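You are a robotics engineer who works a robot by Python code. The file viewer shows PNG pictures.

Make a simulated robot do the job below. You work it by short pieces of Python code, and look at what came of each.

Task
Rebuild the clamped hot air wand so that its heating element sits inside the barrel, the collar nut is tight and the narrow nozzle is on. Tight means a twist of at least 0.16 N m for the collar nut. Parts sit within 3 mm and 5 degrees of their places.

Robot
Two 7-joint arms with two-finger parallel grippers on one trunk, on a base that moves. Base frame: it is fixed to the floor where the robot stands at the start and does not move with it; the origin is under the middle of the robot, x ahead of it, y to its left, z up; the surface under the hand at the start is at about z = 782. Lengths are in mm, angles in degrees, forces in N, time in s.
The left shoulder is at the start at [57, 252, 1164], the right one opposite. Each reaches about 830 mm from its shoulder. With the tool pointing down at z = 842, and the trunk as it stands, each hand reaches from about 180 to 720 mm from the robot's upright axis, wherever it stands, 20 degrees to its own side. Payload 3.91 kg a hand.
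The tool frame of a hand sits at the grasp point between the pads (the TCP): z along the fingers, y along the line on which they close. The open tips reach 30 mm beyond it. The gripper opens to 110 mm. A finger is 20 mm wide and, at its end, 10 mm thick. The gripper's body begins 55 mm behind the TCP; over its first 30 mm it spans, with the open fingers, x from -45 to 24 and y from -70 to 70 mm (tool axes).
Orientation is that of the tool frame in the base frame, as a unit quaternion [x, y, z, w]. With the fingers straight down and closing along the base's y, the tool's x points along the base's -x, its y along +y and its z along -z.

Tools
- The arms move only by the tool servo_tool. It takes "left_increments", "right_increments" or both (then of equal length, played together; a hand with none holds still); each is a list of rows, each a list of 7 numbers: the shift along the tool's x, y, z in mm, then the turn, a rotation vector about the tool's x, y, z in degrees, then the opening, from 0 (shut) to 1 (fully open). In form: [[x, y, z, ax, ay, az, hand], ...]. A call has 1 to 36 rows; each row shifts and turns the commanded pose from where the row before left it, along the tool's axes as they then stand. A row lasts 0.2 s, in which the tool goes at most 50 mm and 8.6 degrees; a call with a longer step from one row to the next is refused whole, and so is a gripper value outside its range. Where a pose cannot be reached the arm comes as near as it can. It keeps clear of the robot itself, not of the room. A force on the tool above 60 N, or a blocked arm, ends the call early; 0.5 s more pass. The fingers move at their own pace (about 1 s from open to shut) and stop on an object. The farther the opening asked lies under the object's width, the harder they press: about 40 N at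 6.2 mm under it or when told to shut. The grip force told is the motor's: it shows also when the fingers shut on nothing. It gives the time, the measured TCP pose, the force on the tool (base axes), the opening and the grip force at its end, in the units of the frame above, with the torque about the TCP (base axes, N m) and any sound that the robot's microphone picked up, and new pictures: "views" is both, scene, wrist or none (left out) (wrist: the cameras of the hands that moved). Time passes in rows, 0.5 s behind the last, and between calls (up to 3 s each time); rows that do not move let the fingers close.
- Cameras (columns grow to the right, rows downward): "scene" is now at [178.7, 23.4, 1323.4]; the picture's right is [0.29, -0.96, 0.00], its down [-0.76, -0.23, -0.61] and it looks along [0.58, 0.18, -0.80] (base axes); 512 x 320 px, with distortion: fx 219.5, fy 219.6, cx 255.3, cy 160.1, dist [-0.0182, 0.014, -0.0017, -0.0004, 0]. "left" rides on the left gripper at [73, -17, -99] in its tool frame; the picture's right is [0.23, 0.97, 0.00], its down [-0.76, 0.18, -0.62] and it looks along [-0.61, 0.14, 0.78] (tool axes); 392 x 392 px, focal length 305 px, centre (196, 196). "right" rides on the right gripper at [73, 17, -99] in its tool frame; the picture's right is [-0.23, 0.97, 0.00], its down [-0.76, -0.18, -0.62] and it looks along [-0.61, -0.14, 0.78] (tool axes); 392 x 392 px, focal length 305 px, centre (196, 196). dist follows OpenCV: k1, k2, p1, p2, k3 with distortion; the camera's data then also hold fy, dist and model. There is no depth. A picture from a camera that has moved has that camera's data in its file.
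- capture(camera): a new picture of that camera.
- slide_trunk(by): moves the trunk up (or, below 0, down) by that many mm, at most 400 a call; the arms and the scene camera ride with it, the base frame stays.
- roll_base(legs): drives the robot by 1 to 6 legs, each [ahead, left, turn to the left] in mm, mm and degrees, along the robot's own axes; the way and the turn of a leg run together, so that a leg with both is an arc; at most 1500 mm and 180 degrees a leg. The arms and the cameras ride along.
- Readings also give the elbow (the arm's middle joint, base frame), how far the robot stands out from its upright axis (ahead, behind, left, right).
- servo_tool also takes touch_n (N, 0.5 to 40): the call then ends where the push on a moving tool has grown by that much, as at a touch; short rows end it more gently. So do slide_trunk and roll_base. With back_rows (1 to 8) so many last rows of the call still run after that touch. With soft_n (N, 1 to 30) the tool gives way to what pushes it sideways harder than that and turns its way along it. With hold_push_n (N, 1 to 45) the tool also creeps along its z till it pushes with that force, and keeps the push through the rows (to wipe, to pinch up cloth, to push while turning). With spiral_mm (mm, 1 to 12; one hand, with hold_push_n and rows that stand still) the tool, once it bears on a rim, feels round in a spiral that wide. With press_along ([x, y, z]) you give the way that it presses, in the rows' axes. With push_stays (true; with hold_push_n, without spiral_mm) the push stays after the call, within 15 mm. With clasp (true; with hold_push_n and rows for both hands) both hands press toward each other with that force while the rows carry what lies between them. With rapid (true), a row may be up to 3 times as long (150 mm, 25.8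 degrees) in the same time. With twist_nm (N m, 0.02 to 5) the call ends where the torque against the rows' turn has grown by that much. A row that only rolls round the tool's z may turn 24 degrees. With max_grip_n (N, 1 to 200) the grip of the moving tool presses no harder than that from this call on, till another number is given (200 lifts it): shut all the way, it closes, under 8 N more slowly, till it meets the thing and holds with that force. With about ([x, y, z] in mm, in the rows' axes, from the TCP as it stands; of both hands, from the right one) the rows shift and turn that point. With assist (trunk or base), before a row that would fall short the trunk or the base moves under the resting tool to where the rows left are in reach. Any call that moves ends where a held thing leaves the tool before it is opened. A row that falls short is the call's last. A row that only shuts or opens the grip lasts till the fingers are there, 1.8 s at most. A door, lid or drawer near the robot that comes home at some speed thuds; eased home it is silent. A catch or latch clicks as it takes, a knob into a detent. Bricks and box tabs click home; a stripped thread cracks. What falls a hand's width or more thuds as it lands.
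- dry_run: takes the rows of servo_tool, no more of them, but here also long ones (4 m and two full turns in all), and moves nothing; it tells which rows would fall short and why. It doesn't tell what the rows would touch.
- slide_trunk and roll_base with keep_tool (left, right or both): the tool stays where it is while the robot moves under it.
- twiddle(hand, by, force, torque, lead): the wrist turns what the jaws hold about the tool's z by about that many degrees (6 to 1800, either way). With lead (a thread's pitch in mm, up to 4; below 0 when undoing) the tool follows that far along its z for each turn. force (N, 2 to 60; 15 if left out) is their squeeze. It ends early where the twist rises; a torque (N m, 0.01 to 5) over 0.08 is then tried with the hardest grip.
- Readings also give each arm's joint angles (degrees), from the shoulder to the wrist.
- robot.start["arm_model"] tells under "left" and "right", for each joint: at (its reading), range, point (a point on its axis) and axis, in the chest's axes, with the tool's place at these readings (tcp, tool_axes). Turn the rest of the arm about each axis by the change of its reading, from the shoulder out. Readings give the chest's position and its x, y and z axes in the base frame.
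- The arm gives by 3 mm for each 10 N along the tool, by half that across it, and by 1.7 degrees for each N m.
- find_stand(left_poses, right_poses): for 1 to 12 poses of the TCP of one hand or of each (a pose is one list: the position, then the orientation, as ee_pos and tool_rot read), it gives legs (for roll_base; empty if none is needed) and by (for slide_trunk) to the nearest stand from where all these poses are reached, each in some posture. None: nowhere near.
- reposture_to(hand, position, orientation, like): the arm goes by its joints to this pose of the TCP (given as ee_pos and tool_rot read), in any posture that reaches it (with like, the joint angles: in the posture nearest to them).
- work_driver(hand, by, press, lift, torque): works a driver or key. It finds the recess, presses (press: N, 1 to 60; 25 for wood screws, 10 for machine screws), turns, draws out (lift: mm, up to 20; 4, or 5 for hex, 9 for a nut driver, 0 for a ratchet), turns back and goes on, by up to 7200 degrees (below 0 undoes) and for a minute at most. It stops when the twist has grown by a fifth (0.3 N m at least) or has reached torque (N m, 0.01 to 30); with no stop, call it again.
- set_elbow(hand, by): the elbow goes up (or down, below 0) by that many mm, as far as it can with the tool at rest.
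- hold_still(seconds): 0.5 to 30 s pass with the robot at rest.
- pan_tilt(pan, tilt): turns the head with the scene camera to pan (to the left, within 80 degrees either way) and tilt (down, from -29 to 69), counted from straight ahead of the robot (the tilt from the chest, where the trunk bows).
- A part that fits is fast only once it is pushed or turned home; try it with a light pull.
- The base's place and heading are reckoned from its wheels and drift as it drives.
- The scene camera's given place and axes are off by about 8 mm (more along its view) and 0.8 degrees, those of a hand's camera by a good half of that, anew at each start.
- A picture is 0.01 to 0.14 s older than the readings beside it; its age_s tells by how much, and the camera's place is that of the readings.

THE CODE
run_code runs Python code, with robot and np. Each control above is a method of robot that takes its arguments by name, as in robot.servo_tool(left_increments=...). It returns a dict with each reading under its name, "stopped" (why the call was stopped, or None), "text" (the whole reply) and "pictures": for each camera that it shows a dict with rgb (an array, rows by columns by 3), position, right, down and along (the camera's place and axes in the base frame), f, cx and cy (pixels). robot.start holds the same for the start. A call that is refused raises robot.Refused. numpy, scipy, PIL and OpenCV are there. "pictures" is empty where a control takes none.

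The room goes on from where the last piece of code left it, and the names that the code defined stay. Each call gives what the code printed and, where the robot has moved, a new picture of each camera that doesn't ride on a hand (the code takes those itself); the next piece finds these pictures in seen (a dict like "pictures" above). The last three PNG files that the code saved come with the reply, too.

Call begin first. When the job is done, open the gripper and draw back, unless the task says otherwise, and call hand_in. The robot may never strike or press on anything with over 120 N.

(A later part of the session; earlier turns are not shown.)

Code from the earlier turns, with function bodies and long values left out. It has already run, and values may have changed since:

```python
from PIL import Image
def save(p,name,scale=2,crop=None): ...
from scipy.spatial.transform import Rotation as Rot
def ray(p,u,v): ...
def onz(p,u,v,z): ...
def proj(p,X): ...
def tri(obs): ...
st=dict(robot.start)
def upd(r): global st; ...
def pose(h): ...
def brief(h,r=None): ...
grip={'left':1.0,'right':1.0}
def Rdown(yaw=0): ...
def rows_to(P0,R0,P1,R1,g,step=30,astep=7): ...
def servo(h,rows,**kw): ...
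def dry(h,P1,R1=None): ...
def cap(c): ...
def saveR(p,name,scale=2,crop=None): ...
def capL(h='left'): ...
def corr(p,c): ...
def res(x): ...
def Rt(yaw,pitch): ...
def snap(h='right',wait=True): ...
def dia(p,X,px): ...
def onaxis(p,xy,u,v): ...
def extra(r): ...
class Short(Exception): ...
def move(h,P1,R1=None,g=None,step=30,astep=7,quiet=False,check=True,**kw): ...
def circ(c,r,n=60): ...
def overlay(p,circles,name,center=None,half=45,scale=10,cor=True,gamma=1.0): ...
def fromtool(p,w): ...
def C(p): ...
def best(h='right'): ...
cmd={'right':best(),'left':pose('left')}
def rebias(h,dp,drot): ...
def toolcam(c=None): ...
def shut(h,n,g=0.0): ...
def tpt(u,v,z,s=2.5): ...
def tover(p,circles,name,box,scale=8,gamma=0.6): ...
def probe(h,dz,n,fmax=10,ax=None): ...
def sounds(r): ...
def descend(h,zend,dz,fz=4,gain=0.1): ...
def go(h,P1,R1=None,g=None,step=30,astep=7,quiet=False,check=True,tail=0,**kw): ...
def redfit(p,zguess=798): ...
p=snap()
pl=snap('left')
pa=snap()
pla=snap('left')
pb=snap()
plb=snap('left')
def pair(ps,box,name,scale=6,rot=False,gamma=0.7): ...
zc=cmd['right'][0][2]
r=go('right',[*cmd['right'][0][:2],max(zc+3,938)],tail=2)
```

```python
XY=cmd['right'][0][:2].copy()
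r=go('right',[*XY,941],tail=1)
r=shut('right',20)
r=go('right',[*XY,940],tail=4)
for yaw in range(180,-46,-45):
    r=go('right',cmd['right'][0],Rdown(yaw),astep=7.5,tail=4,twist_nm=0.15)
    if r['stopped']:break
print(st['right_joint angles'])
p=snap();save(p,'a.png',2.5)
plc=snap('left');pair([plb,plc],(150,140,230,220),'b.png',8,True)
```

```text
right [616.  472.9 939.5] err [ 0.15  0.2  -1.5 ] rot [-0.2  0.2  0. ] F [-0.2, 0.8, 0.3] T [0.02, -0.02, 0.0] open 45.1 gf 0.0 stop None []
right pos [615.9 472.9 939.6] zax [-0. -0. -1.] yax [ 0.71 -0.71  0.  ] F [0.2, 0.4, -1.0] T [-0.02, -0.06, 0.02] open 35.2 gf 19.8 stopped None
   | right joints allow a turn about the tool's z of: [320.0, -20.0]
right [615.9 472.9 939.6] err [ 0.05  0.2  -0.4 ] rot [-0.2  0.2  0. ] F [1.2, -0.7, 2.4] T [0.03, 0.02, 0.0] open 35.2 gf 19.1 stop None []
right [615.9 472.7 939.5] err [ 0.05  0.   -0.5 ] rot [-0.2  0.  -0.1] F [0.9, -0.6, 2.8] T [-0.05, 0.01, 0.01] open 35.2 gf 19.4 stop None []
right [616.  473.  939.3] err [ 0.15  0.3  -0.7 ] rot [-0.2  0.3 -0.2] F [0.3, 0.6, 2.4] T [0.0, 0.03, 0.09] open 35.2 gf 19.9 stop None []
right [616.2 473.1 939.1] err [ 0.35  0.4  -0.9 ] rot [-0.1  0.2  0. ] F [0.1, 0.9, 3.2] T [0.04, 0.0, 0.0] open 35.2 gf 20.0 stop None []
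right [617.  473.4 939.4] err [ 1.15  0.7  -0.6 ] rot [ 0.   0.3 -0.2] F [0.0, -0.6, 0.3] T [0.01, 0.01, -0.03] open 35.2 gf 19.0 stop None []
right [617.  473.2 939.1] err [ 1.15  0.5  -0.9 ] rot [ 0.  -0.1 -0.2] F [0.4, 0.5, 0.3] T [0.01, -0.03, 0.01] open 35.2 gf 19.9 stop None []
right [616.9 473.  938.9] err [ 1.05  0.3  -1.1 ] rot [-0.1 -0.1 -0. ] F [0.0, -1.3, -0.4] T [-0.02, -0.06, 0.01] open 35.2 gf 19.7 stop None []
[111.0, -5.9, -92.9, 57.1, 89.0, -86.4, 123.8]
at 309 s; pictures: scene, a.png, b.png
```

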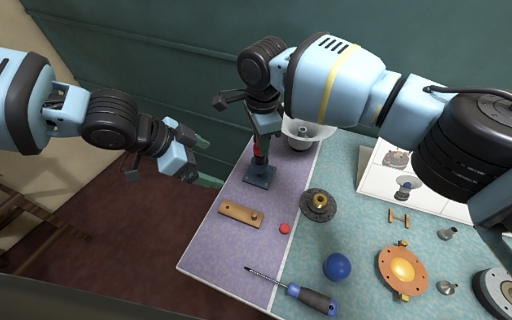

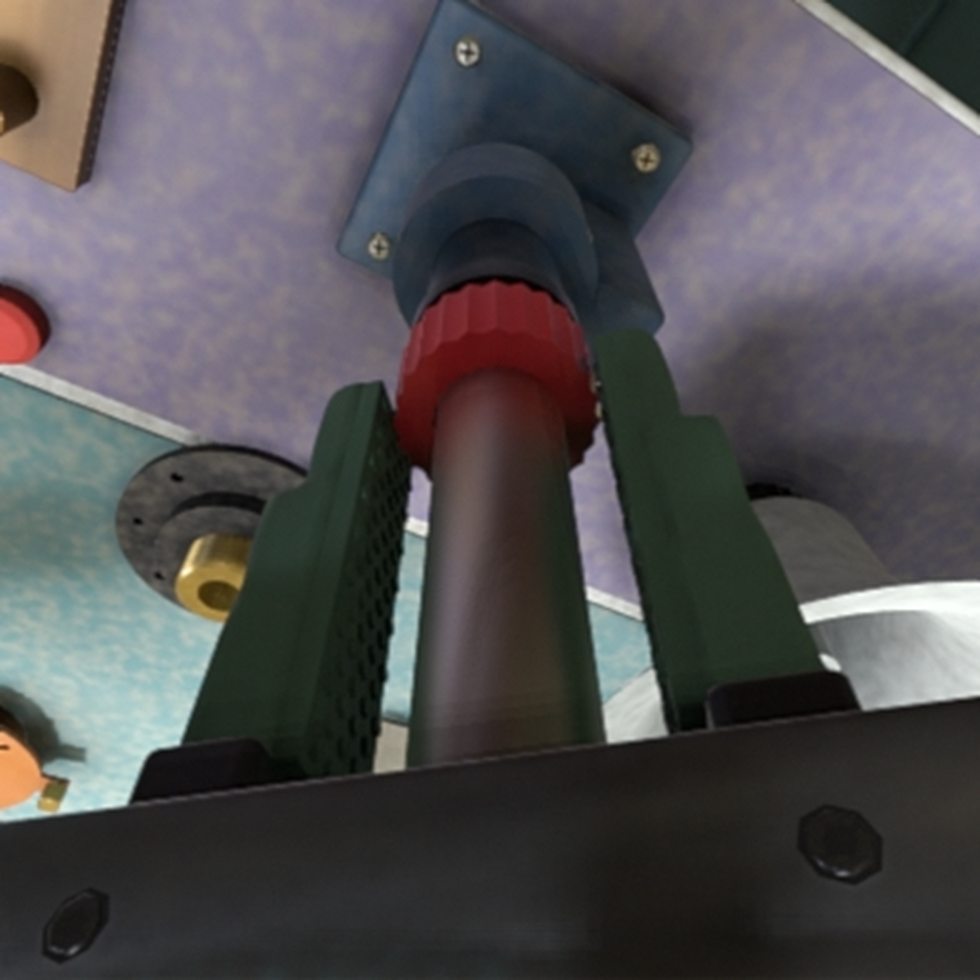

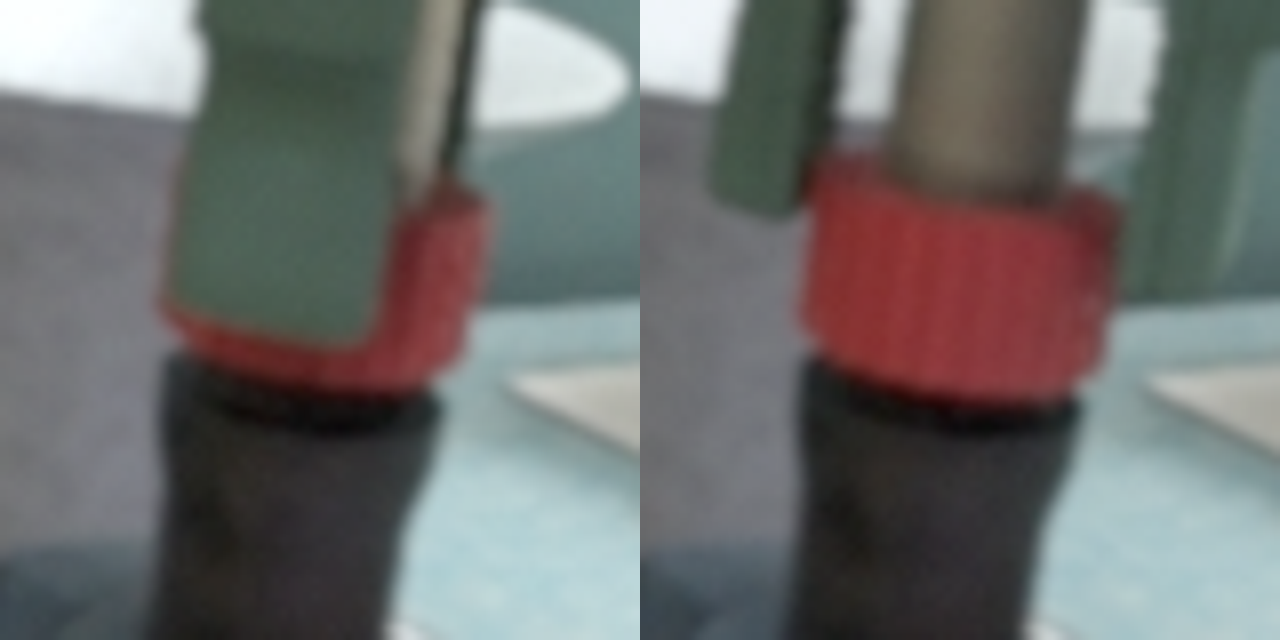

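```python
r=go('right',[*XY,941.3],tail=4)
r=go('right',[*XY,939.8],tail=1)
def stroke_top(z=939.8,y0=225,y1=-75,gn=25,tw=0.12):
    r=servo('right',[[0,0,0,0,0,0,0.42]]*3)
    yc=np.degrees(np.arctan2(*(-cmd['right'][1].as_matrix()[:2,0])[::-1]))
    if yc<-100: yc+=360
    for y in np.linspace(yc,y0,4)[1:]:
        r=go('right',[*XY,z],Rdown(y),astep=8.4,quiet=True)
    r=servo('right',[[0,0,0,0,0,0,0.0]]*4,max_grip_n=gn);brief('right')
    for y in np.linspace(y0,y1,6)[1:]:
        r=go('right',[*XY,z],Rdown(y),astep=6,tail=4,twist_nm=tw)
        if r['stopped'] or abs(st['right_wrist_torque'][2])>0.15:return False
    return True
ok=stroke_top()
print(st['right_joint angles'])
p=snap();save(p,'a.png',6,(145,95,255,215))
pld=snap('left');pair([plc,pld],(150,140,230,220),'b.png',8,True)
```

```text
right [616.8 473.  938.9] err [ 0.95  0.3  -2.4 ] rot [-0.1 -0.2 -0. ] F [1.5, -3.0, 0.2] T [-0.01, -0.06, -0.01] open 35.2 gf 19.4 stop None []
right [616.8 473.  938.9] err [ 0.95  0.3  -0.9 ] rot [-0.1 -0.2 -0. ] F [0.1, -1.6, 0.5] T [-0.03, -0.06, -0.02] open 35.2 gf 19.8 stop None []
right pos [615.2 473.1 938.9] zax [-0.  0. -1.] yax [ 0.71 -0.7  -0.  ] F [0.3, -0.4, 0.4] T [0.0, 0.0, 0.04] open 34.9 gf 22.9 stopped None
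right [615.2 473.3 938.6] err [-0.65  0.6  -1.2 ] rot [0.  0.1 0.1] F [0.2, 0.0, -0.8] T [-0.03, -0.01, 0.01] open 34.9 gf 22.6 stop None []
right [615.4 473.5 938.4] err [-0.45  0.8  -1.4 ] rot [ 0.2  0.1 -0. ] F [-0.7, -0.6, -0.5] T [0.05, -0.02, 0.0] open 34.9 gf 22.9 stop None []
right [616.5 473.8 937.9] err [ 0.65  1.1  -1.9 ] rot [-0.   0.1  0. ] F [3.0, 0.4, -1.0] T [0.02, -0.06, 0.02] open 34.9 gf 22.4 stop None []
right [616.6 473.5 937.7] err [ 0.75  0.8  -2.1 ] rot [-0.1  0.  -0.1] F [-0.6, -0.9, -3.1] T [0.05, -0.02, -0.04] open 34.9 gf 22.9 stop None []
right [616.3 473.3 937.5] err [ 0.45  0.6  -2.3 ] rot [0.  0.3 0.1] F [-1.6, -0.3, -3.4] T [0.04, -0.05, 0.03] open 34.9 gf 22.7 stop None []
[110.8, -5.7, -93.3, 57.1, 89.4, -85.9, 153.5]
at 338 s; pictures: scene, a.png, b.png
```

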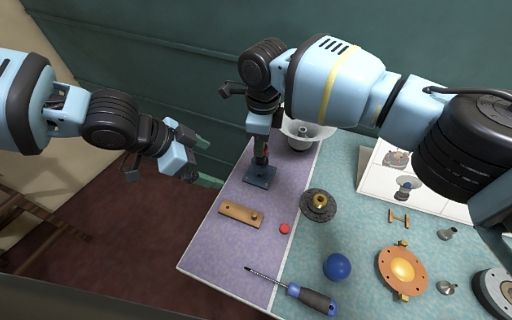

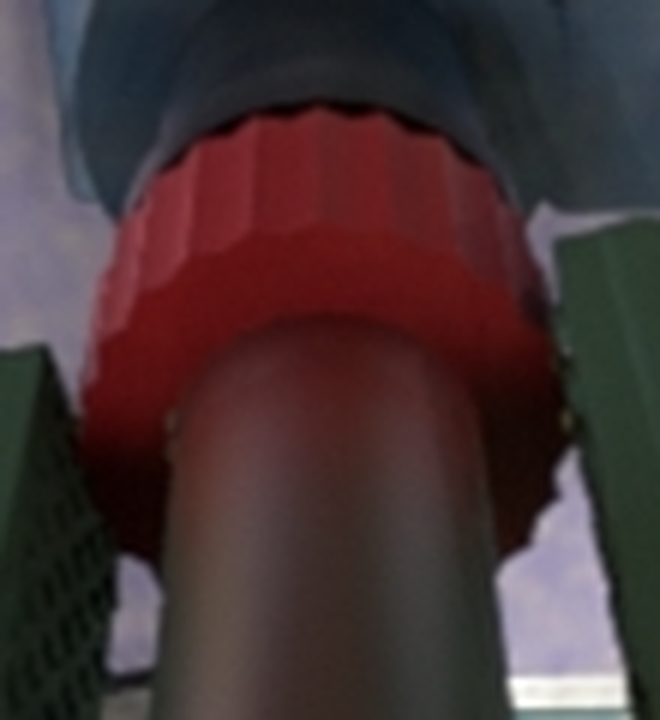

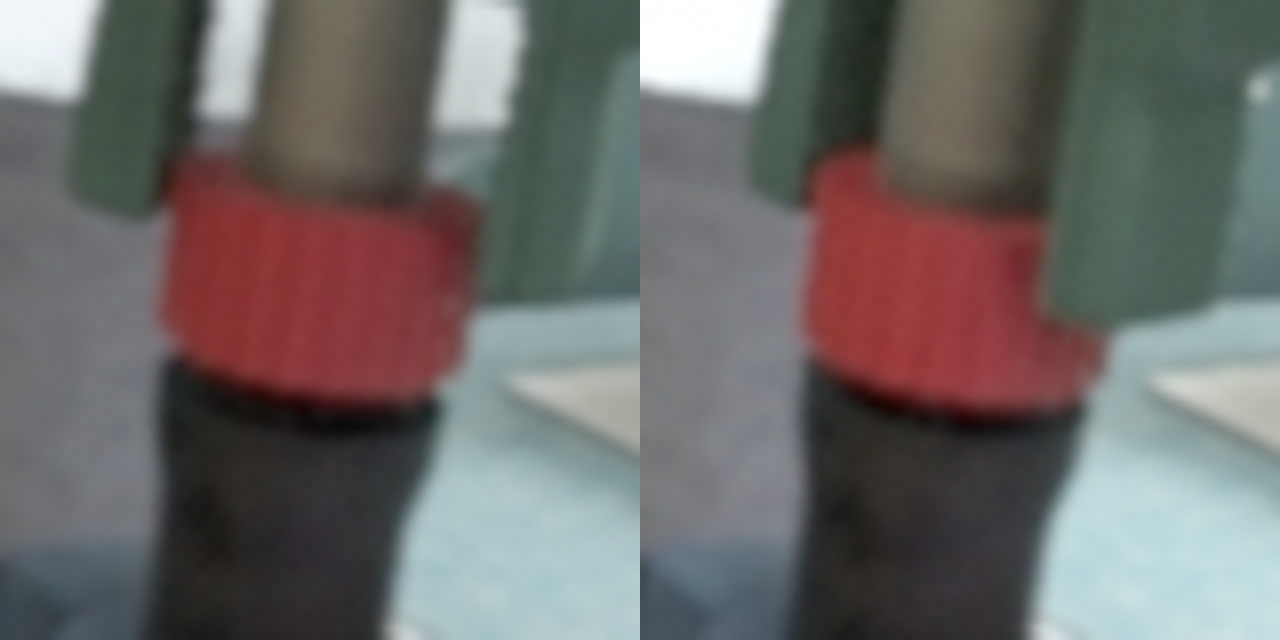

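```python
ok=stroke_top()
print(ok,st['right_joint angles'])
p=snap();save(p,'a.png',6,(145,95,255,215))
ple=snap('left');pair([pld,ple],(150,140,230,220),'b.png',8,True)
```

```text
right pos [615.8 472.2 938.8] zax [-0. -0. -1.] yax [ 0.71 -0.71 -0.  ] F [-0.9, -0.1, 0.1] T [0.01, -0.02, -0.01] open 35.2 gf 22.0 stopped None
right [615.9 472.  938.6] err [ 0.05 -0.7  -1.2 ] rot [ 0.1  0.2 -0.4] F [-0.1, 0.9, -0.1] T [-0.01, -0.01, -0.03] open 35.2 gf 22.1 stop None []
right [615.7 471.9 938.3] err [-0.15 -0.8  -1.5 ] rot [0.2 0.1 0.1] F [-0.2, -0.3, -0.1] T [0.01, -0.02, -0.02] open 35.2 gf 22.6 stop None []
right [615.4 472.8 938.4] err [-0.45  0.1  -1.4 ] rot [-0.1  0.1 -0.1] F [-1.1, -0.2, -1.6] T [-0.01, -0.03, -0.01] open 35.2 gf 21.6 stop None []
right [615.5 472.8 938.2] err [-0.35  0.1  -1.6 ] rot [-0.1  0.5  0.1] F [-1.6, -1.1, -2.0] T [0.04, 0.04, -0.01] open 35.2 gf 22.0 stop None []
right [615.5 472.9 938.2] err [-0.35  0.2  -1.6 ] rot [-0.   0.2 -0. ] F [-0.9, -0.7, -2.8] T [0.04, 0.01, -0.02] open 35.2 gf 22.0 stop None []
True [110.9, -5.8, -93.3, 57.1, 89.6, -86.0, 153.6]
at 368 s; pictures: scene, a.png, b.png
```

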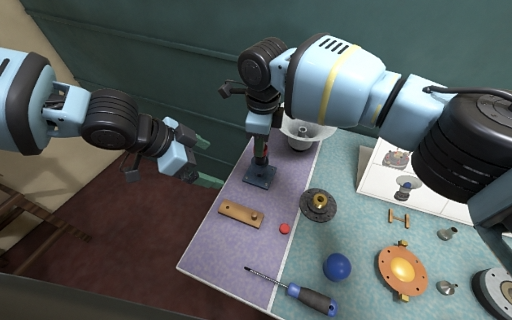

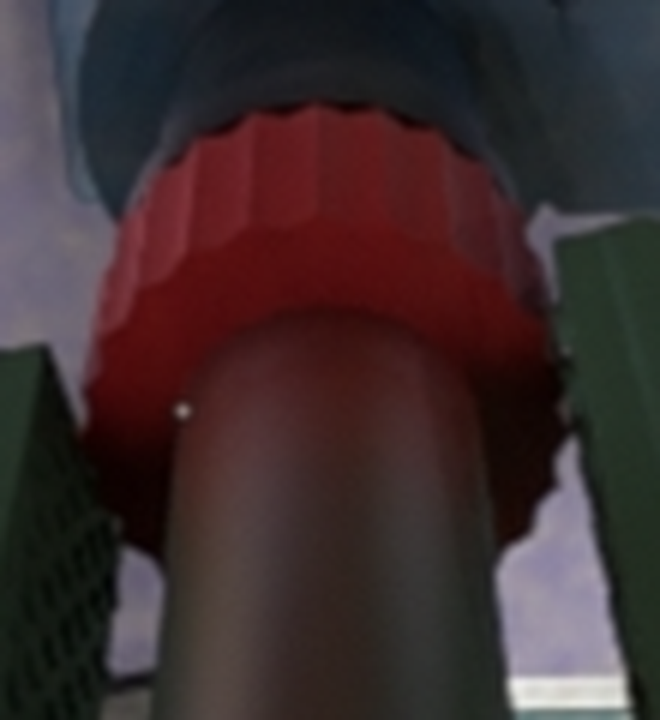

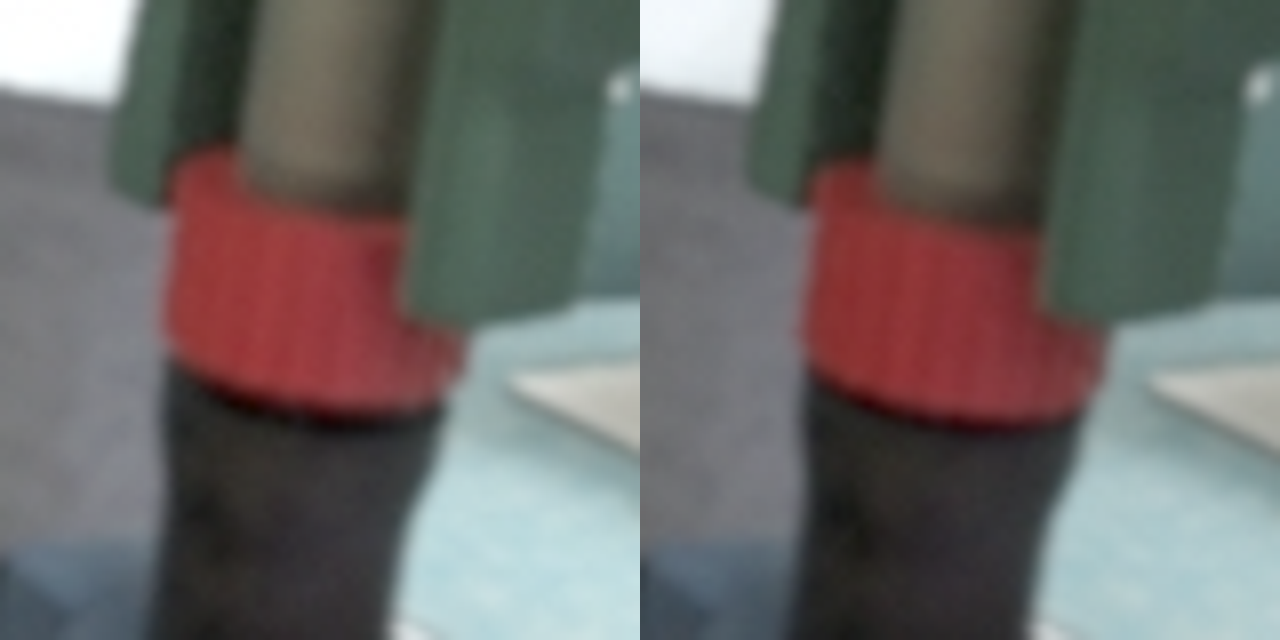

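```python
def yaw_of(R):
    y=np.degrees(np.arctan2(*(-R.as_matrix()[:2,0])[::-1]))
    return y+360 if y<-100 else y
def rewind(z,y0=225,gn=12):
    r=servo('right',[[0,0,0,0,0,0,0.42]]*3)
    for y in np.linspace(yaw_of(cmd['right'][1]),y0,4)[1:]:
        r=go('right',[*XY,z],Rdown(y),astep=8.4,quiet=True)
    r=servo('right',[[0,0,0,0,0,0,0.0]]*6,max_grip_n=gn);brief('right')
def turn(z,y1,seg=30,astep=2.5,tw=0.10,lim=0.1):
    y=yaw_of(cmd['right'][1])
    while y>y1+0.5:
        y=max(y-seg,y1)
        r=go('right',[*XY,z],Rdown(y),astep=astep,tail=4,twist_nm=tw,quiet=True)
        print(round(yaw_of(pose('right')[1]),1),pose('right')[0],st['right_contact_force'],st['right_wrist_torque'],st['right_opening'],r['stopped'],sounds(r))
        if r['stopped'] or abs(st['right_wrist_torque'][2])>lim:return False
    return True
rewind(939.6)
ok=turn(939.6,-75)
p=snap();save(p,'a.png',6,(145,95,255,215))
plf=snap('left');pair([ple,plf],(150,140,230,220),'b.png',8,True)
```

```text
right pos [617.  473.7 939.7] zax [-0. -0. -1.] yax [ 0.71 -0.71  0.  ] F [0.7, 0.3, 0.0] T [0.02, 0.01, 0.02] open 35.6 gf 11.2 stopped None
195.1 [617.  473.8 939.6] [0.1, 0.1, 0.0] [-0.06, -0.04, -0.03] 35.6 None []
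165.1 [617.  473.7 939.7] [-0.7, 0.3, 0.2] [-0.02, -0.03, -0.02] 35.4 None []
135.1 [617.  473.7 939.5] [-0.3, 0.0, 0.5] [0.04, 0.02, 0.0] 35.4 None []
105.1 [617.  473.7 939.4] [-0.8, 0.2, 0.1] [0.0, 0.01, -0.02] 35.4 None []
75.2 [617.  473.7 939.3] [-1.2, 0.2, -0.5] [0.01, 0.04, -0.01] 35.4 None []
44.9 [617.1 473.7 939.2] [0.3, 0.4, -0.5] [-0.01, 0.01, 0.01] 35.4 None []
14.8 [615.9 473.  939.5] [-0.5, 0.0, 0.7] [-0.01, -0.01, 0.03] 35.0 None []
-14.9 [616.1 473.  939.4] [-0.1, 0.5, 0.3] [0.02, -0.01, 0.02] 35.0 None []
-45.0 [616.  472.9 939.5] [0.4, -0.6, -0.7] [-0.01, 0.02, 0.03] 35.0 None []
-75.0 [615.9 473.1 939.4] [-1.5, -0.3, -0.7] [0.0, -0.04, 0.01] 35.0 None []
at 415 s; pictures: scene, a.png, b.png
```

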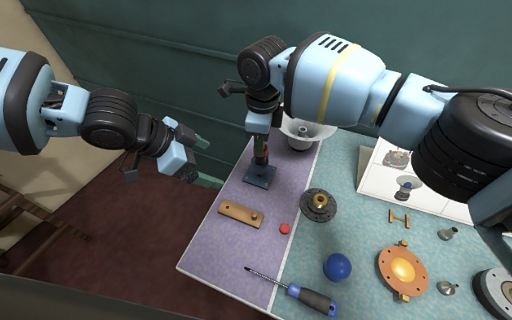

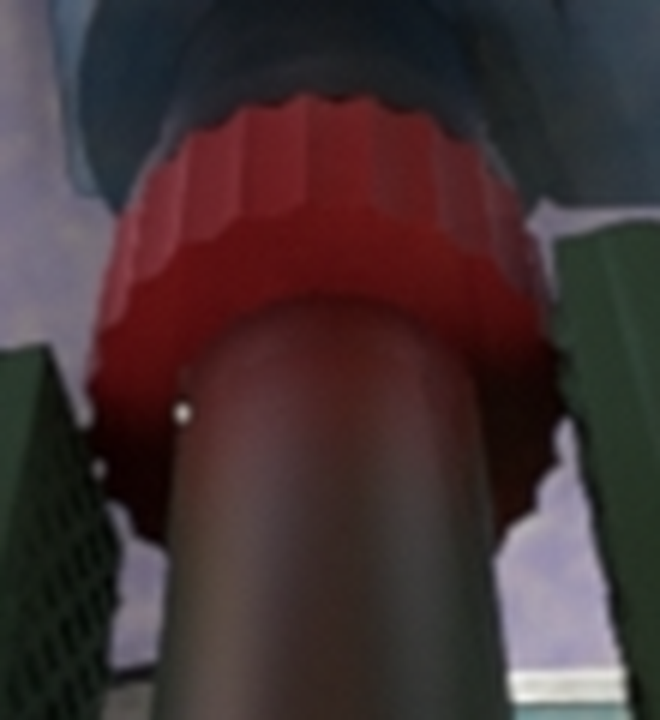

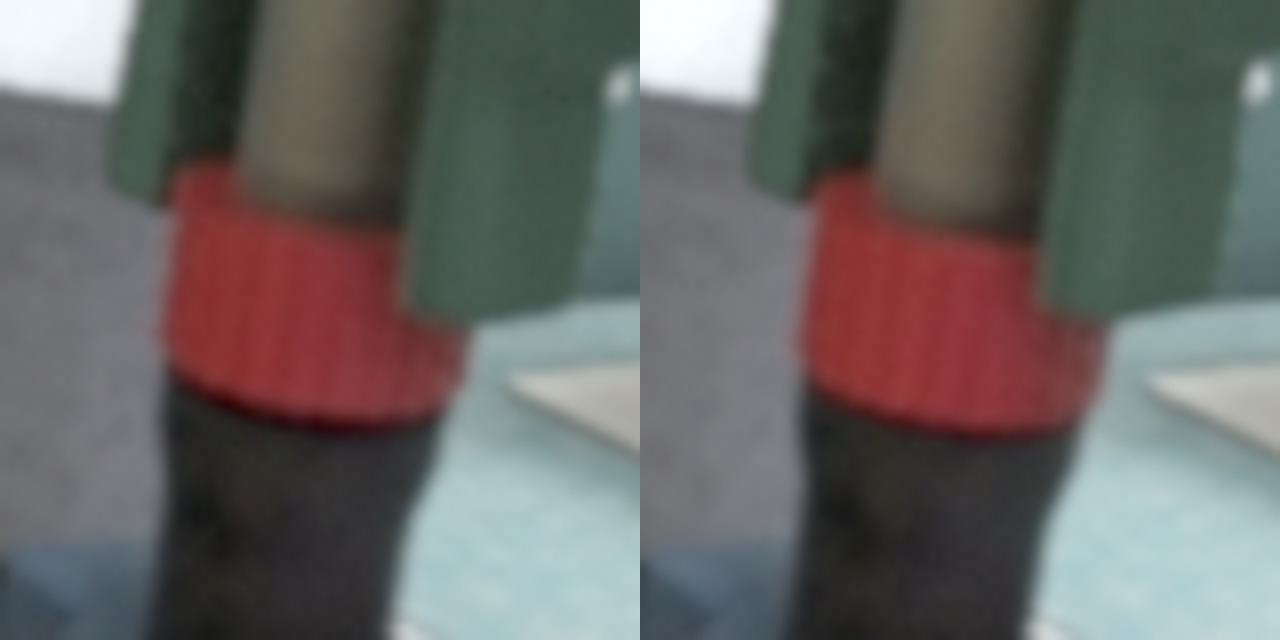

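```python
r=servo('right',[[0,0,0,0,0,0,0.5]]*3)
r=go('right',[*XY,945],Rdown(10),astep=8)
r=go('right',[*XY,1035],Rdown(90),step=12,astep=8)
r=go('left',[470,680,990],Rt(-55,38),step=20)
TH=48
def tp(yaw,z0=896,back=0):
    R=Rt(yaw,TH);d=np.array([np.cos(np.radians(yaw)),np.sin(np.radians(yaw)),0])
    return np.array([*XY,z0])-R.apply([10,0,30])-back*d,R
P,R=tp(85,back=70)
r=go('right',[P[0],P[1],1035],step=15)
r=go('right',[P[0],P[1],960],R,step=10,astep=6);print(st['right_joint angles'],st['right_elbow'])
p=snap();save(p,'a.png',2.5)
def path_rows(P0,R0,poses,g):
    rows=[]
    for P1,R1 in poses:
        rows+=rows_to(P0,R0,P1,R1,g,1000,100);P0,R0=P1,R1
    return rows
for y1 in (115,-20):
    ps=[tp(85)]+[tp(y) for y in np.linspace(85,y1,16)[1:]]
    print(robot.dry_run(right_increments=path_rows(*cmd['right'],ps,0.5))['text'])
```

```text
right [616.2 472.5 944.4] err [ 0.35 -0.2  -0.6 ] rot [-0.1 -0.1 -0. ] F [-0.7, -0.5, 0.2] T [-0.02, 0.0, -0.02] open 54.9 gf 0.1 stop None []
right [ 615.4  471.7 1036. ] err [-0.45 -1.    1.  ] rot [-0.  -0.   0.2] F [0.5, 0.5, -0.4] T [0.03, 0.0, 0.0] open 54.9 gf 0.1 stop None []
left [471.  681.3 990. ] err [1.  1.3 0. ] rot [-0.2  0.1 -0. ] F [0.1, -0.3, 0.1] T [-0.02, -0.01, 0.02] open 110.2 gf 0.0 stop None []
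right [ 609.   387.4 1034.2] err [ 0.61 -0.02 -0.8 ] rot [-0.  -0.2 -0.1] F [0.0, 0.5, -0.5] T [0.0, 0.01, 0.02] open 54.9 gf 0.2 stop None []
right [607.9 387.2 960. ] err [-0.49 -0.22  0.  ] rot [ 0.1  0.1 -0.1] F [0.1, 0.2, -0.4] T [0.02, 0.02, -0.01] open 54.9 gf 0.1 stop None []
[94.3, 34.8, -79.4, 105.9, 74.6, -45.5, -0.1] [538.4, -57.8, 1075.0]
every row is in reach
every row is in reach
at 427 s; pictures: scene, a.png
```

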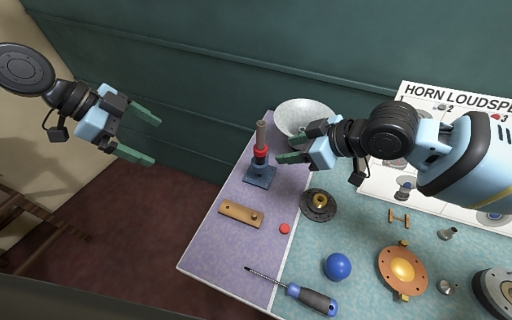

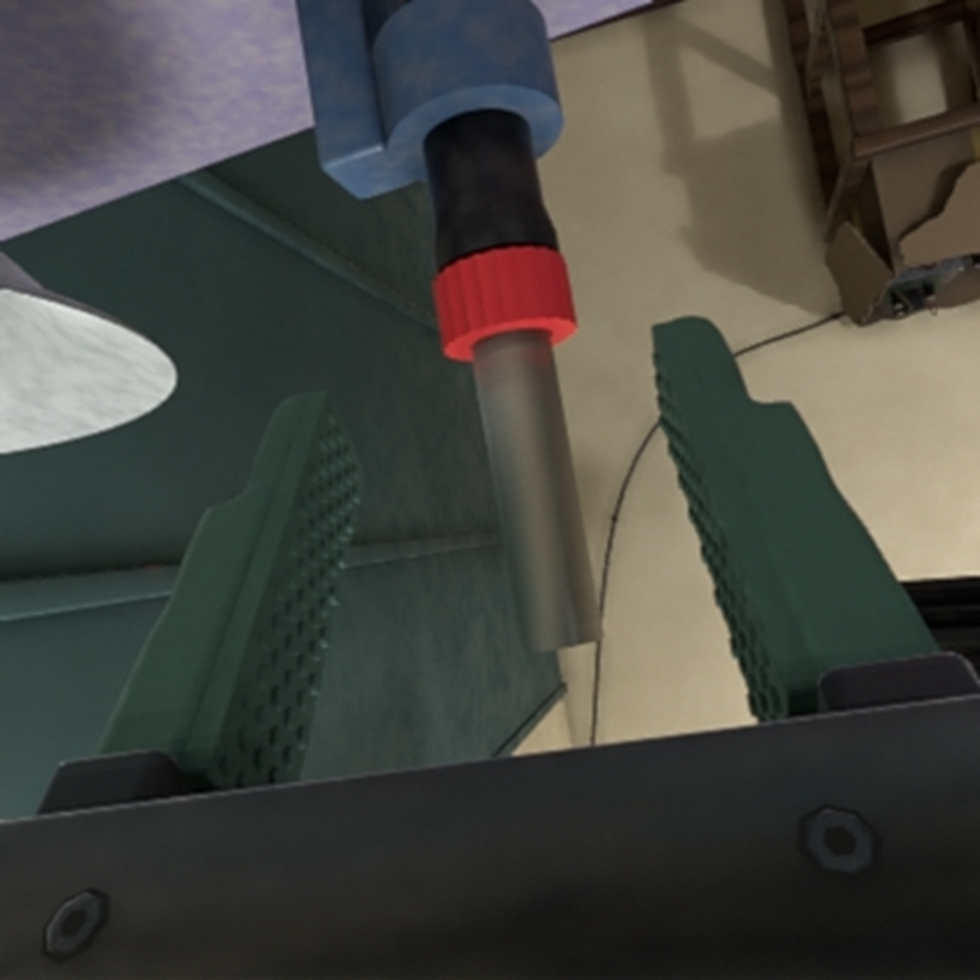

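```python
r=go('right',*tp(85,back=70),step=10)
r=go('right',*tp(85,back=20),step=10,touch_n=3)
p=snap();save(p,'a.png',2.5)
r=go('right',*tp(85),step=4,touch_n=3,tail=2)
p=snap();save(p,'b.png',2.5)
overlay(p,[([*XY,894],17.8),([*XY,912],17.8)],'o.png',half=55,scale=8)
pl=snap('left')
```

```text
right [607.7 387.7 922.1] err [-0.69  0.28 -1.41] rot [ 0.1  0.  -0.3] F [0.1, 0.0, 0.7] T [0.0, 0.0, 0.02] open 54.9 gf 0.1 stop None []
right [612.9 437.1 924.6] err [ 0.15 -0.13  1.09] rot [ 0.1 -0.  -0.2] F [0.0, -0.5, 0.3] T [-0.01, 0.0, 0.0] open 54.9 gf 0.0 stop None []
right [615.5 458.5 924. ] err [1.01 1.34 0.49] rot [ 0.2  0.1 -0.1] F [-0.3, -1.1, 0.0] T [-0.01, 0.04, -0.04] open 54.9 gf 0.2 stop None []
at 434 s; pictures: scene, a.png, b.png, o.png
```

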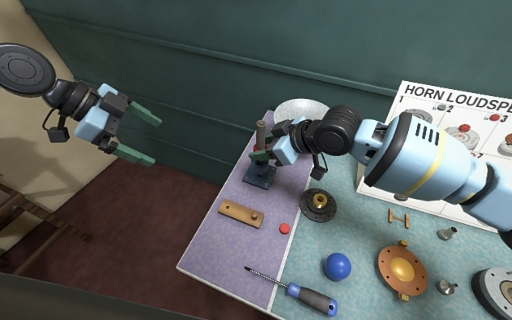

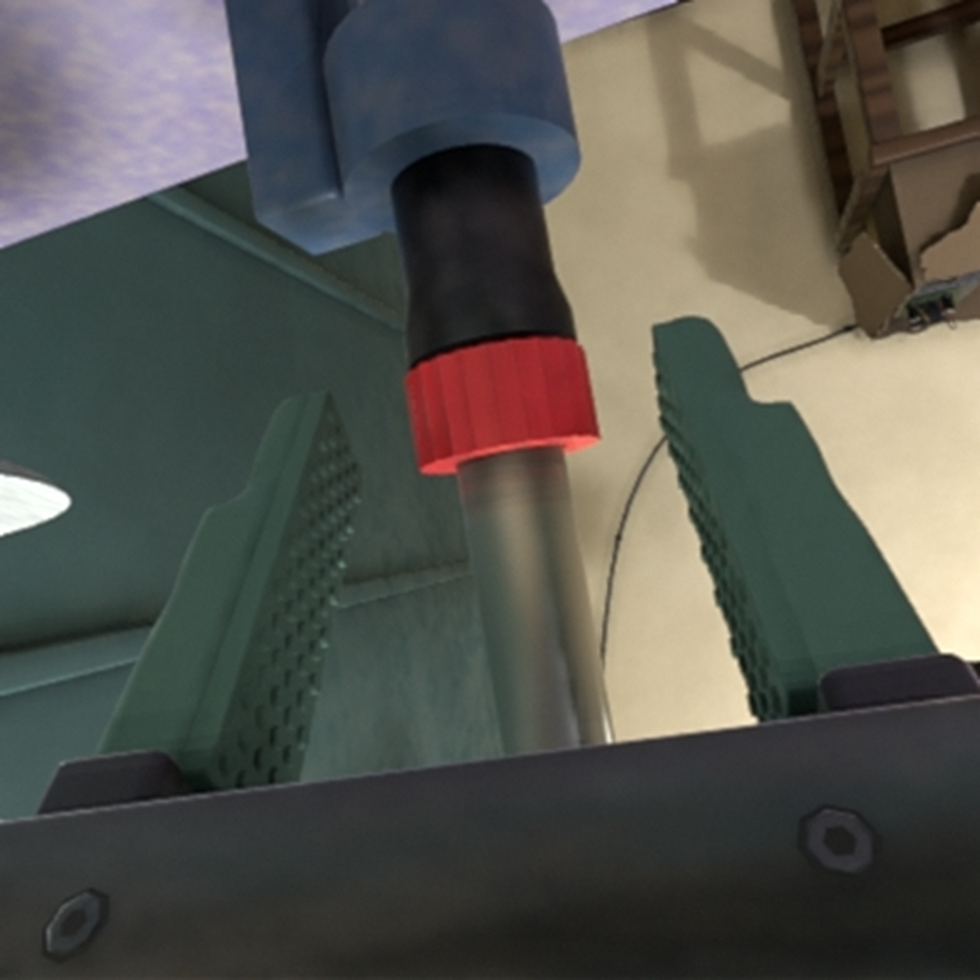

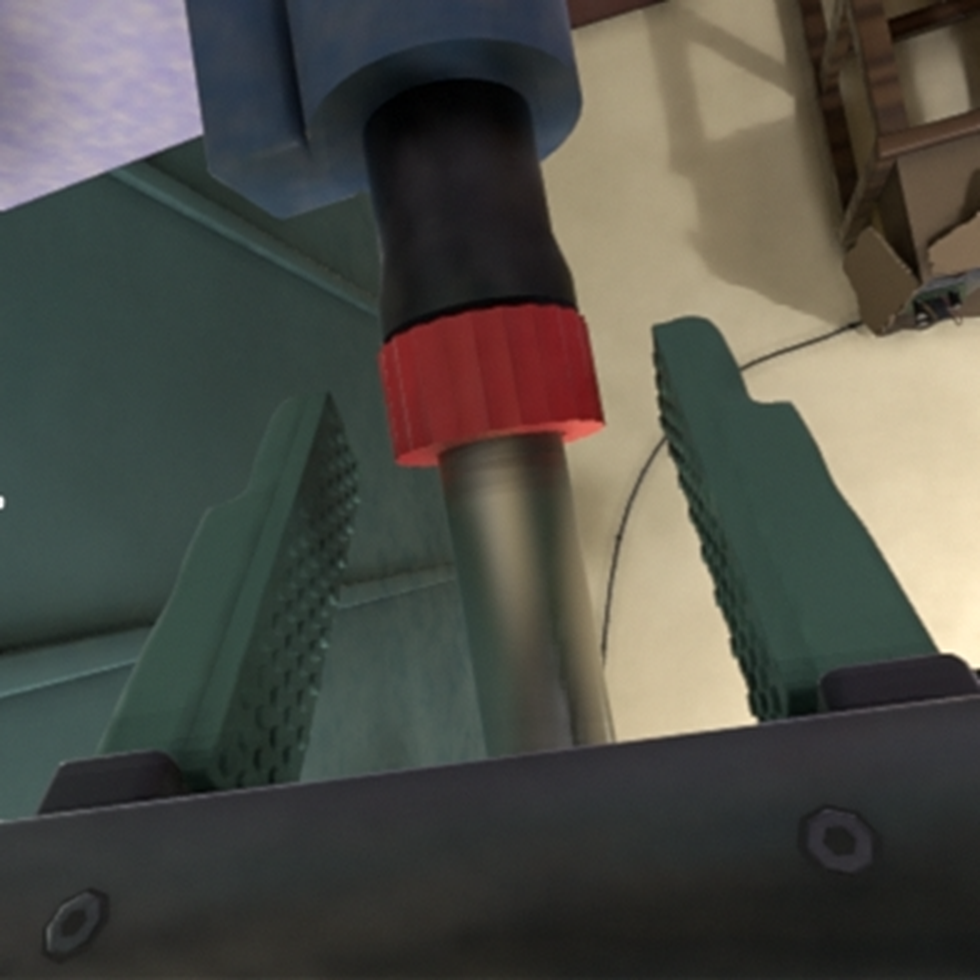

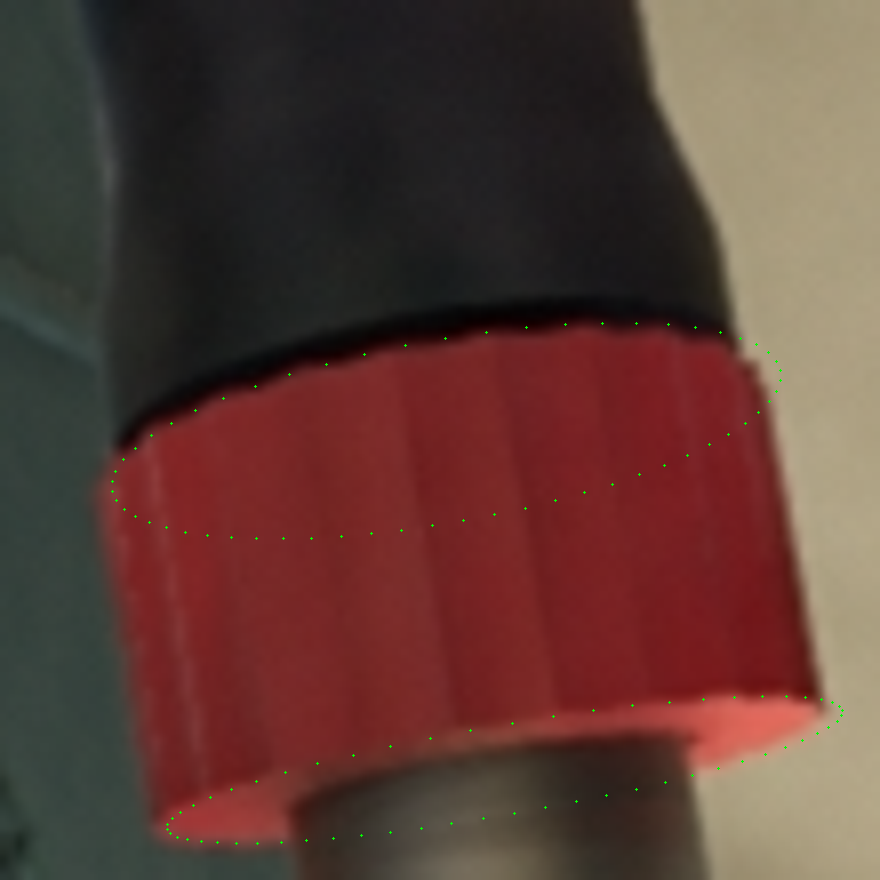

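```python
cy=85.0;Z0=896.0
def axis_torque():
    P,R=pose('right');F=np.array(st['right_contact_force']);T=np.array(st['right_wrist_torque'])
    r_=(P-np.array([*XY,903]))/1000
    return (T+np.cross(r_,F))[2]
def arc(y1,astep=3,g=None,tail=0,**kw):
    global cy
    g=grip['right'] if g is None else g
    n=int(np.ceil(abs(y1-cy)/astep));R=cmd['right'][1]
    v=R.inv().apply([0,0,(y1-cy)/n])
    rows=[[0,0,0,*map(float,v),g]]*n+[[0,0,0,0,0,0,g]]*tail
    r=servo('right',rows,about=[10,0,30],**kw)
    if r['stopped']:
        P,Rm=pose('right');cmd['right']=(P,Rm);cy=yaw_of(Rm)
    else:
        A=Rot.from_euler('z',y1-cy,degrees=True);P=cmd['right'][0];c=P+R.apply([10,0,30])
        cmd['right']=(c+A.apply(P-c),A*R);cy=y1
    return r
def rep(r): print(round(yaw_of(pose('right')[1]),1),'dP',pose('right')[0]-cmd['right'][0],st['right_contact_force'],st['right_wrist_torque'],'Tax %.3f'%axis_torque(),st['right_opening'],r['stopped'],sounds(r))
def tstroke(y1=5,seg=19,astep=2,tw=0.1,lim=0.1):
    while cy>y1+0.5:
        r=arc(max(cy-seg,y1),astep=astep,tail=4,twist_nm=tw);rep(r)
        if r['stopped'] or abs(axis_torque())>lim:return False
    return True
r=arc(100,tail=2);rep(r)
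r=servo('right',[[0,0,0,0,0,0,0.0]]*7,max_grip_n=15);rep(r)
ok=tstroke()
print(st['right_joint angles'],st['right_elbow'])
p=snap();save(p,'b.png',2.5)
```

```text
99.9 dP [-0.26  0.37 -0.41] [0.1, 0.6, 0.1] [0.0, 0.01, -0.03] Tax -0.027 54.9 None []
99.8 dP [-0.46  0.37 -0.41] [0.3, -0.4, 1.3] [-0.03, -0.03, 0.0] Tax 0.004 34.8 None []
80.7 dP [ 1.49 -0.09  0.99] [-0.6, -1.2, 0.5] [-0.08, -0.04, 0.03] Tax 0.022 34.7 None []
61.6 dP [ 0.68  0.38 -1.01] [-1.8, -0.9, -1.0] [-0.06, -0.03, -0.04] Tax -0.058 34.6 None []
43.0 dP [ 0.56  0.64 -0.11] [0.4, 0.9, 0.4] [0.01, 0.0, 0.02] Tax 0.014 34.6 None []
23.7 dP [ 0.3   0.15 -0.41] [-0.6, 0.5, 0.0] [0.0, 0.0, -0.03] Tax -0.041 34.6 None []
4.7 dP [ 0.49  0.86 -0.71] [2.5, 0.9, 0.4] [0.03, 0.04, 0.0] Tax -0.012 34.6 None []
[82.9, -3.7, -77.6, 88.1, 9.0, -101.7, 85.3] [487.2, 155.2, 1003.3]
at 456 s; pictures: scene, b.png
```

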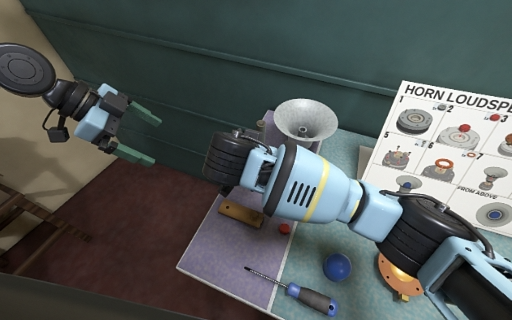

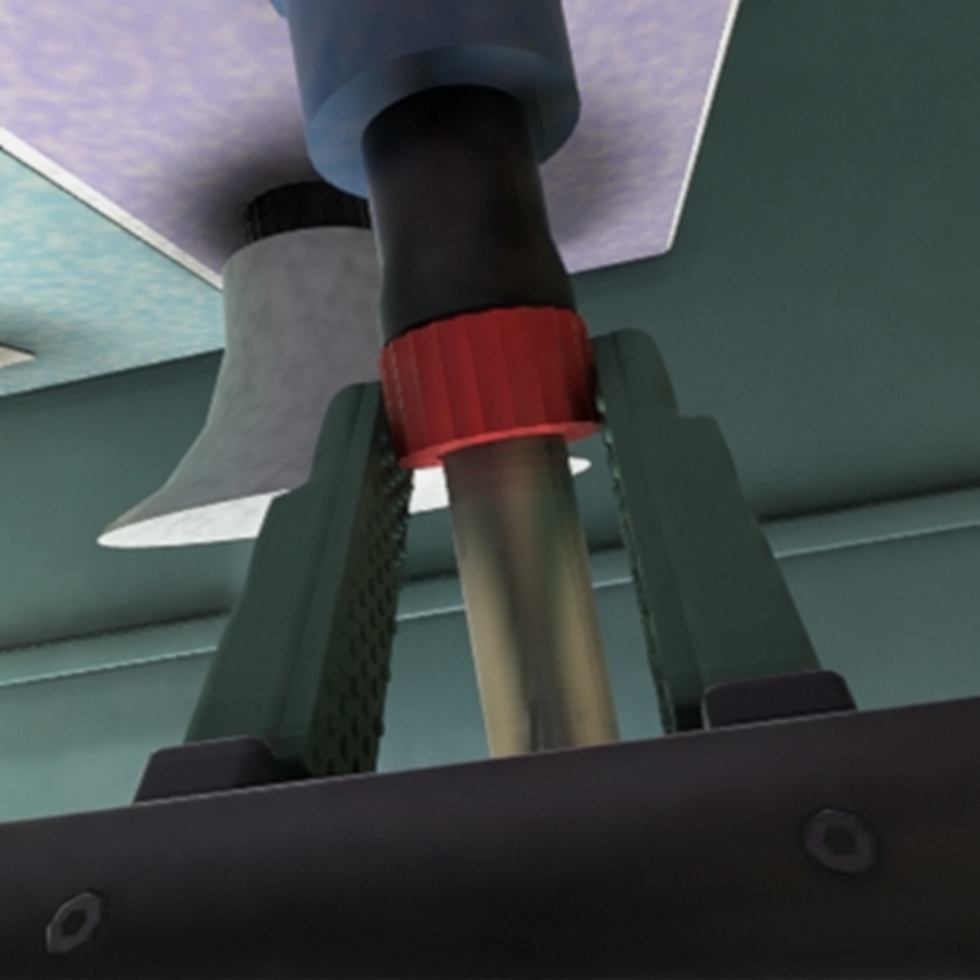

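```python
def regrip(gn=15,y0=100):
    r=servo('right',[[0,0,0,0,0,0,0.45]]*3)
    r=arc(y0,astep=6,touch_n=5) if 0 else arc(y0,astep=6)
    r=servo('right',[[0,0,0,0,0,0,0.0]]*7,max_grip_n=gn);rep(r)
for k in range(3):
    regrip()
    ok=tstroke(10,seg=18)
    if not ok:break
p=snap();save(p,'b.png',6,(135,95,255,215))
```

```text
99.9 dP [-0.36  0.47  0.09] [-0.6, 0.6, 0.1] [-0.02, -0.01, 0.03] Tax 0.022 35.3 None []
81.4 dP [-0.98  0.65 -0.31] [0.0, 0.1, 1.1] [-0.04, 0.0, 0.0] Tax -0.000 35.3 None []
63.5 dP [ 1.49 -0.88 -0.21] [0.5, 0.0, 0.5] [0.0, 0.03, 0.03] Tax 0.037 35.3 None []
45.6 dP [ 0.49 -0.48 -0.21] [0.6, -0.9, 0.1] [0.02, 0.0, 0.02] Tax 0.036 34.7 None []
27.7 dP [-0.07 -0.57  0.19] [0.4, 0.1, 0.2] [0.01, -0.01, -0.03] Tax -0.028 34.7 None []
9.6 dP [1.52 0.41 0.69] [0.0, 0.0, 0.3] [0.02, -0.01, -0.02] Tax -0.020 34.7 None []
99.5 dP [0.84 0.97 0.89] [-0.3, 0.8, 0.6] [-0.04, 0.0, -0.02] Tax -0.021 34.9 None []
81.5 dP [ 0.42  0.75 -0.11] [0.9, -0.4, 0.8] [0.04, -0.02, -0.03] Tax -0.016 34.9 None []
63.6 dP [-0.71  0.72 -0.51] [-0.4, 0.3, 0.7] [0.01, 0.01, -0.03] Tax -0.038 34.9 None []
45.1 dP [-0.01  0.32 -0.31] [-0.7, -0.3, -0.7] [-0.01, -0.03, -0.03] Tax -0.034 34.9 None []
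27.7 dP [1.03 0.33 0.59] [1.0, -1.8, 0.3] [0.0, -0.03, -0.07] Tax -0.040 34.8 None []
10.8 dP [0. 0. 0.] [1.2, -0.8, -0.6] [0.04, 0.02, -0.06] Tax -0.045 34.8 stopped in row 9 (right hand): the torque grew by the amount asked; the commanded pose is now the measured one ['stopped in row 9 (right hand): the torque grew by the amount asked; the commanded pose is now the measured one']
at 501 s; pictures: scene, b.png
```

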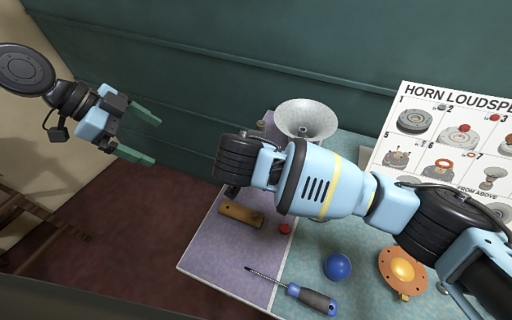

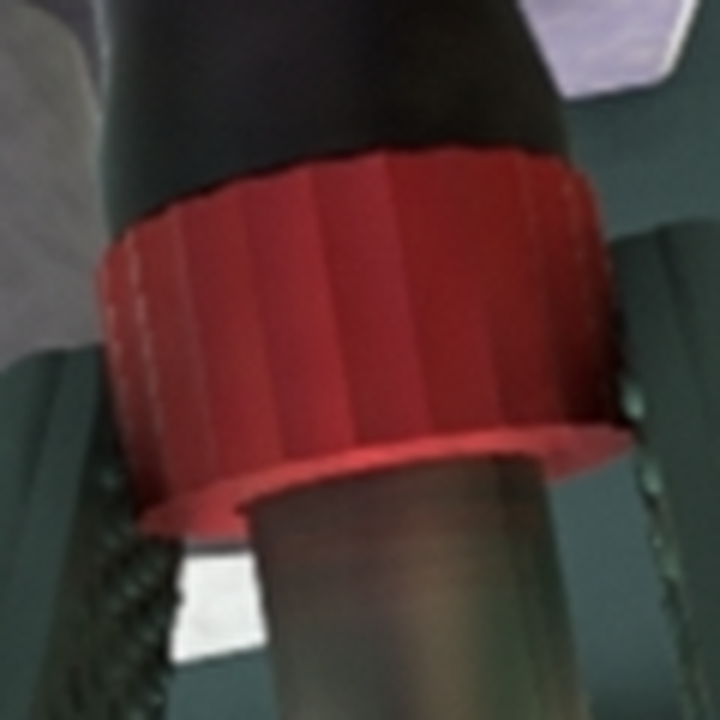

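```python
def tax(n=6):
    v=[];Fs=[]
    for i in range(n):
        r=upd(robot.hold_still(seconds=0.5));v.append(axis_torque());Fs.append(st['right_contact_force'])
        if sounds(r):print(sounds(r))
    return np.mean(v),np.std(v)/np.sqrt(n),np.mean(Fs,0)
r=servo('right',[[0,0,0,0,0,0,0.45]]*3)
r=go('right',*tp(cy),tail=1)
r=arc(80,astep=6,tail=1)
print('free',tax(8))
r=servo('right',[[0,0,0,0,0,0,0.0]]*7,max_grip_n=22);rep(r)
print('gripped',tax(8))
pk=[snap()]
for i in range(8):
    r=arc(cy-2,astep=1,tail=1);t=tax(4)
    print(cy,round(yaw_of(pose('right')[1]),1),'T %.3f +- %.3f'%t[:2],t[2],st['right_opening'],sounds(r))
    if abs(t[0])>0.2:break
pk.append(snap());pair(pk,(135,95,255,215),'b.png')
```

```text
right [600.9 470.5 924.7] err [0.38 0.72 1.19] rot [-0.1  0.2 -0. ] F [-1.2, 0.7, 0.7] T [-0.03, -0.01, -0.02] open 49.9 gf 0.1 stop None []
free (np.float64(-0.006714374999999963), np.float64(0.005684844739902471), array([-0.06,  0.31, -0.05]))
79.9 dP [0.46 1.47 1.89] [2.1, 1.3, 0.2] [-0.03, -0.16, -0.02] Tax 0.006 35.4 None []
gripped (np.float64(0.01923937500000012), np.float64(0.006509632192320606), array([2.26, 1.54, 0.52]))
78 78.3 T 0.068 +- 0.014 [ 0.12 -0.55  0.12] 35.4 []
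76 76.2 T 0.122 +- 0.009 [ 2.67  1.35 -0.12] 35.4 []
74 74.4 T 0.153 +- 0.010 [3.52 0.88 0.6 ] 35.4 []
72 72.3 T 0.097 +- 0.019 [ 2.6   1.92 -0.12] 35.3 []
70 70.2 T 0.142 +- 0.015 [ 1.9   0.93 -0.  ] 35.3 []
68 68.6 T 0.190 +- 0.005 [2.5  1.43 0.32] 35.3 []
66 66.2 T 0.133 +- 0.015 [2.82 1.35 0.05] 35.0 []
64 63.9 T 0.149 +- 0.009 [3.52 1.4  0.  ] 35.1 []
at 539 s; pictures: scene, b.png
```

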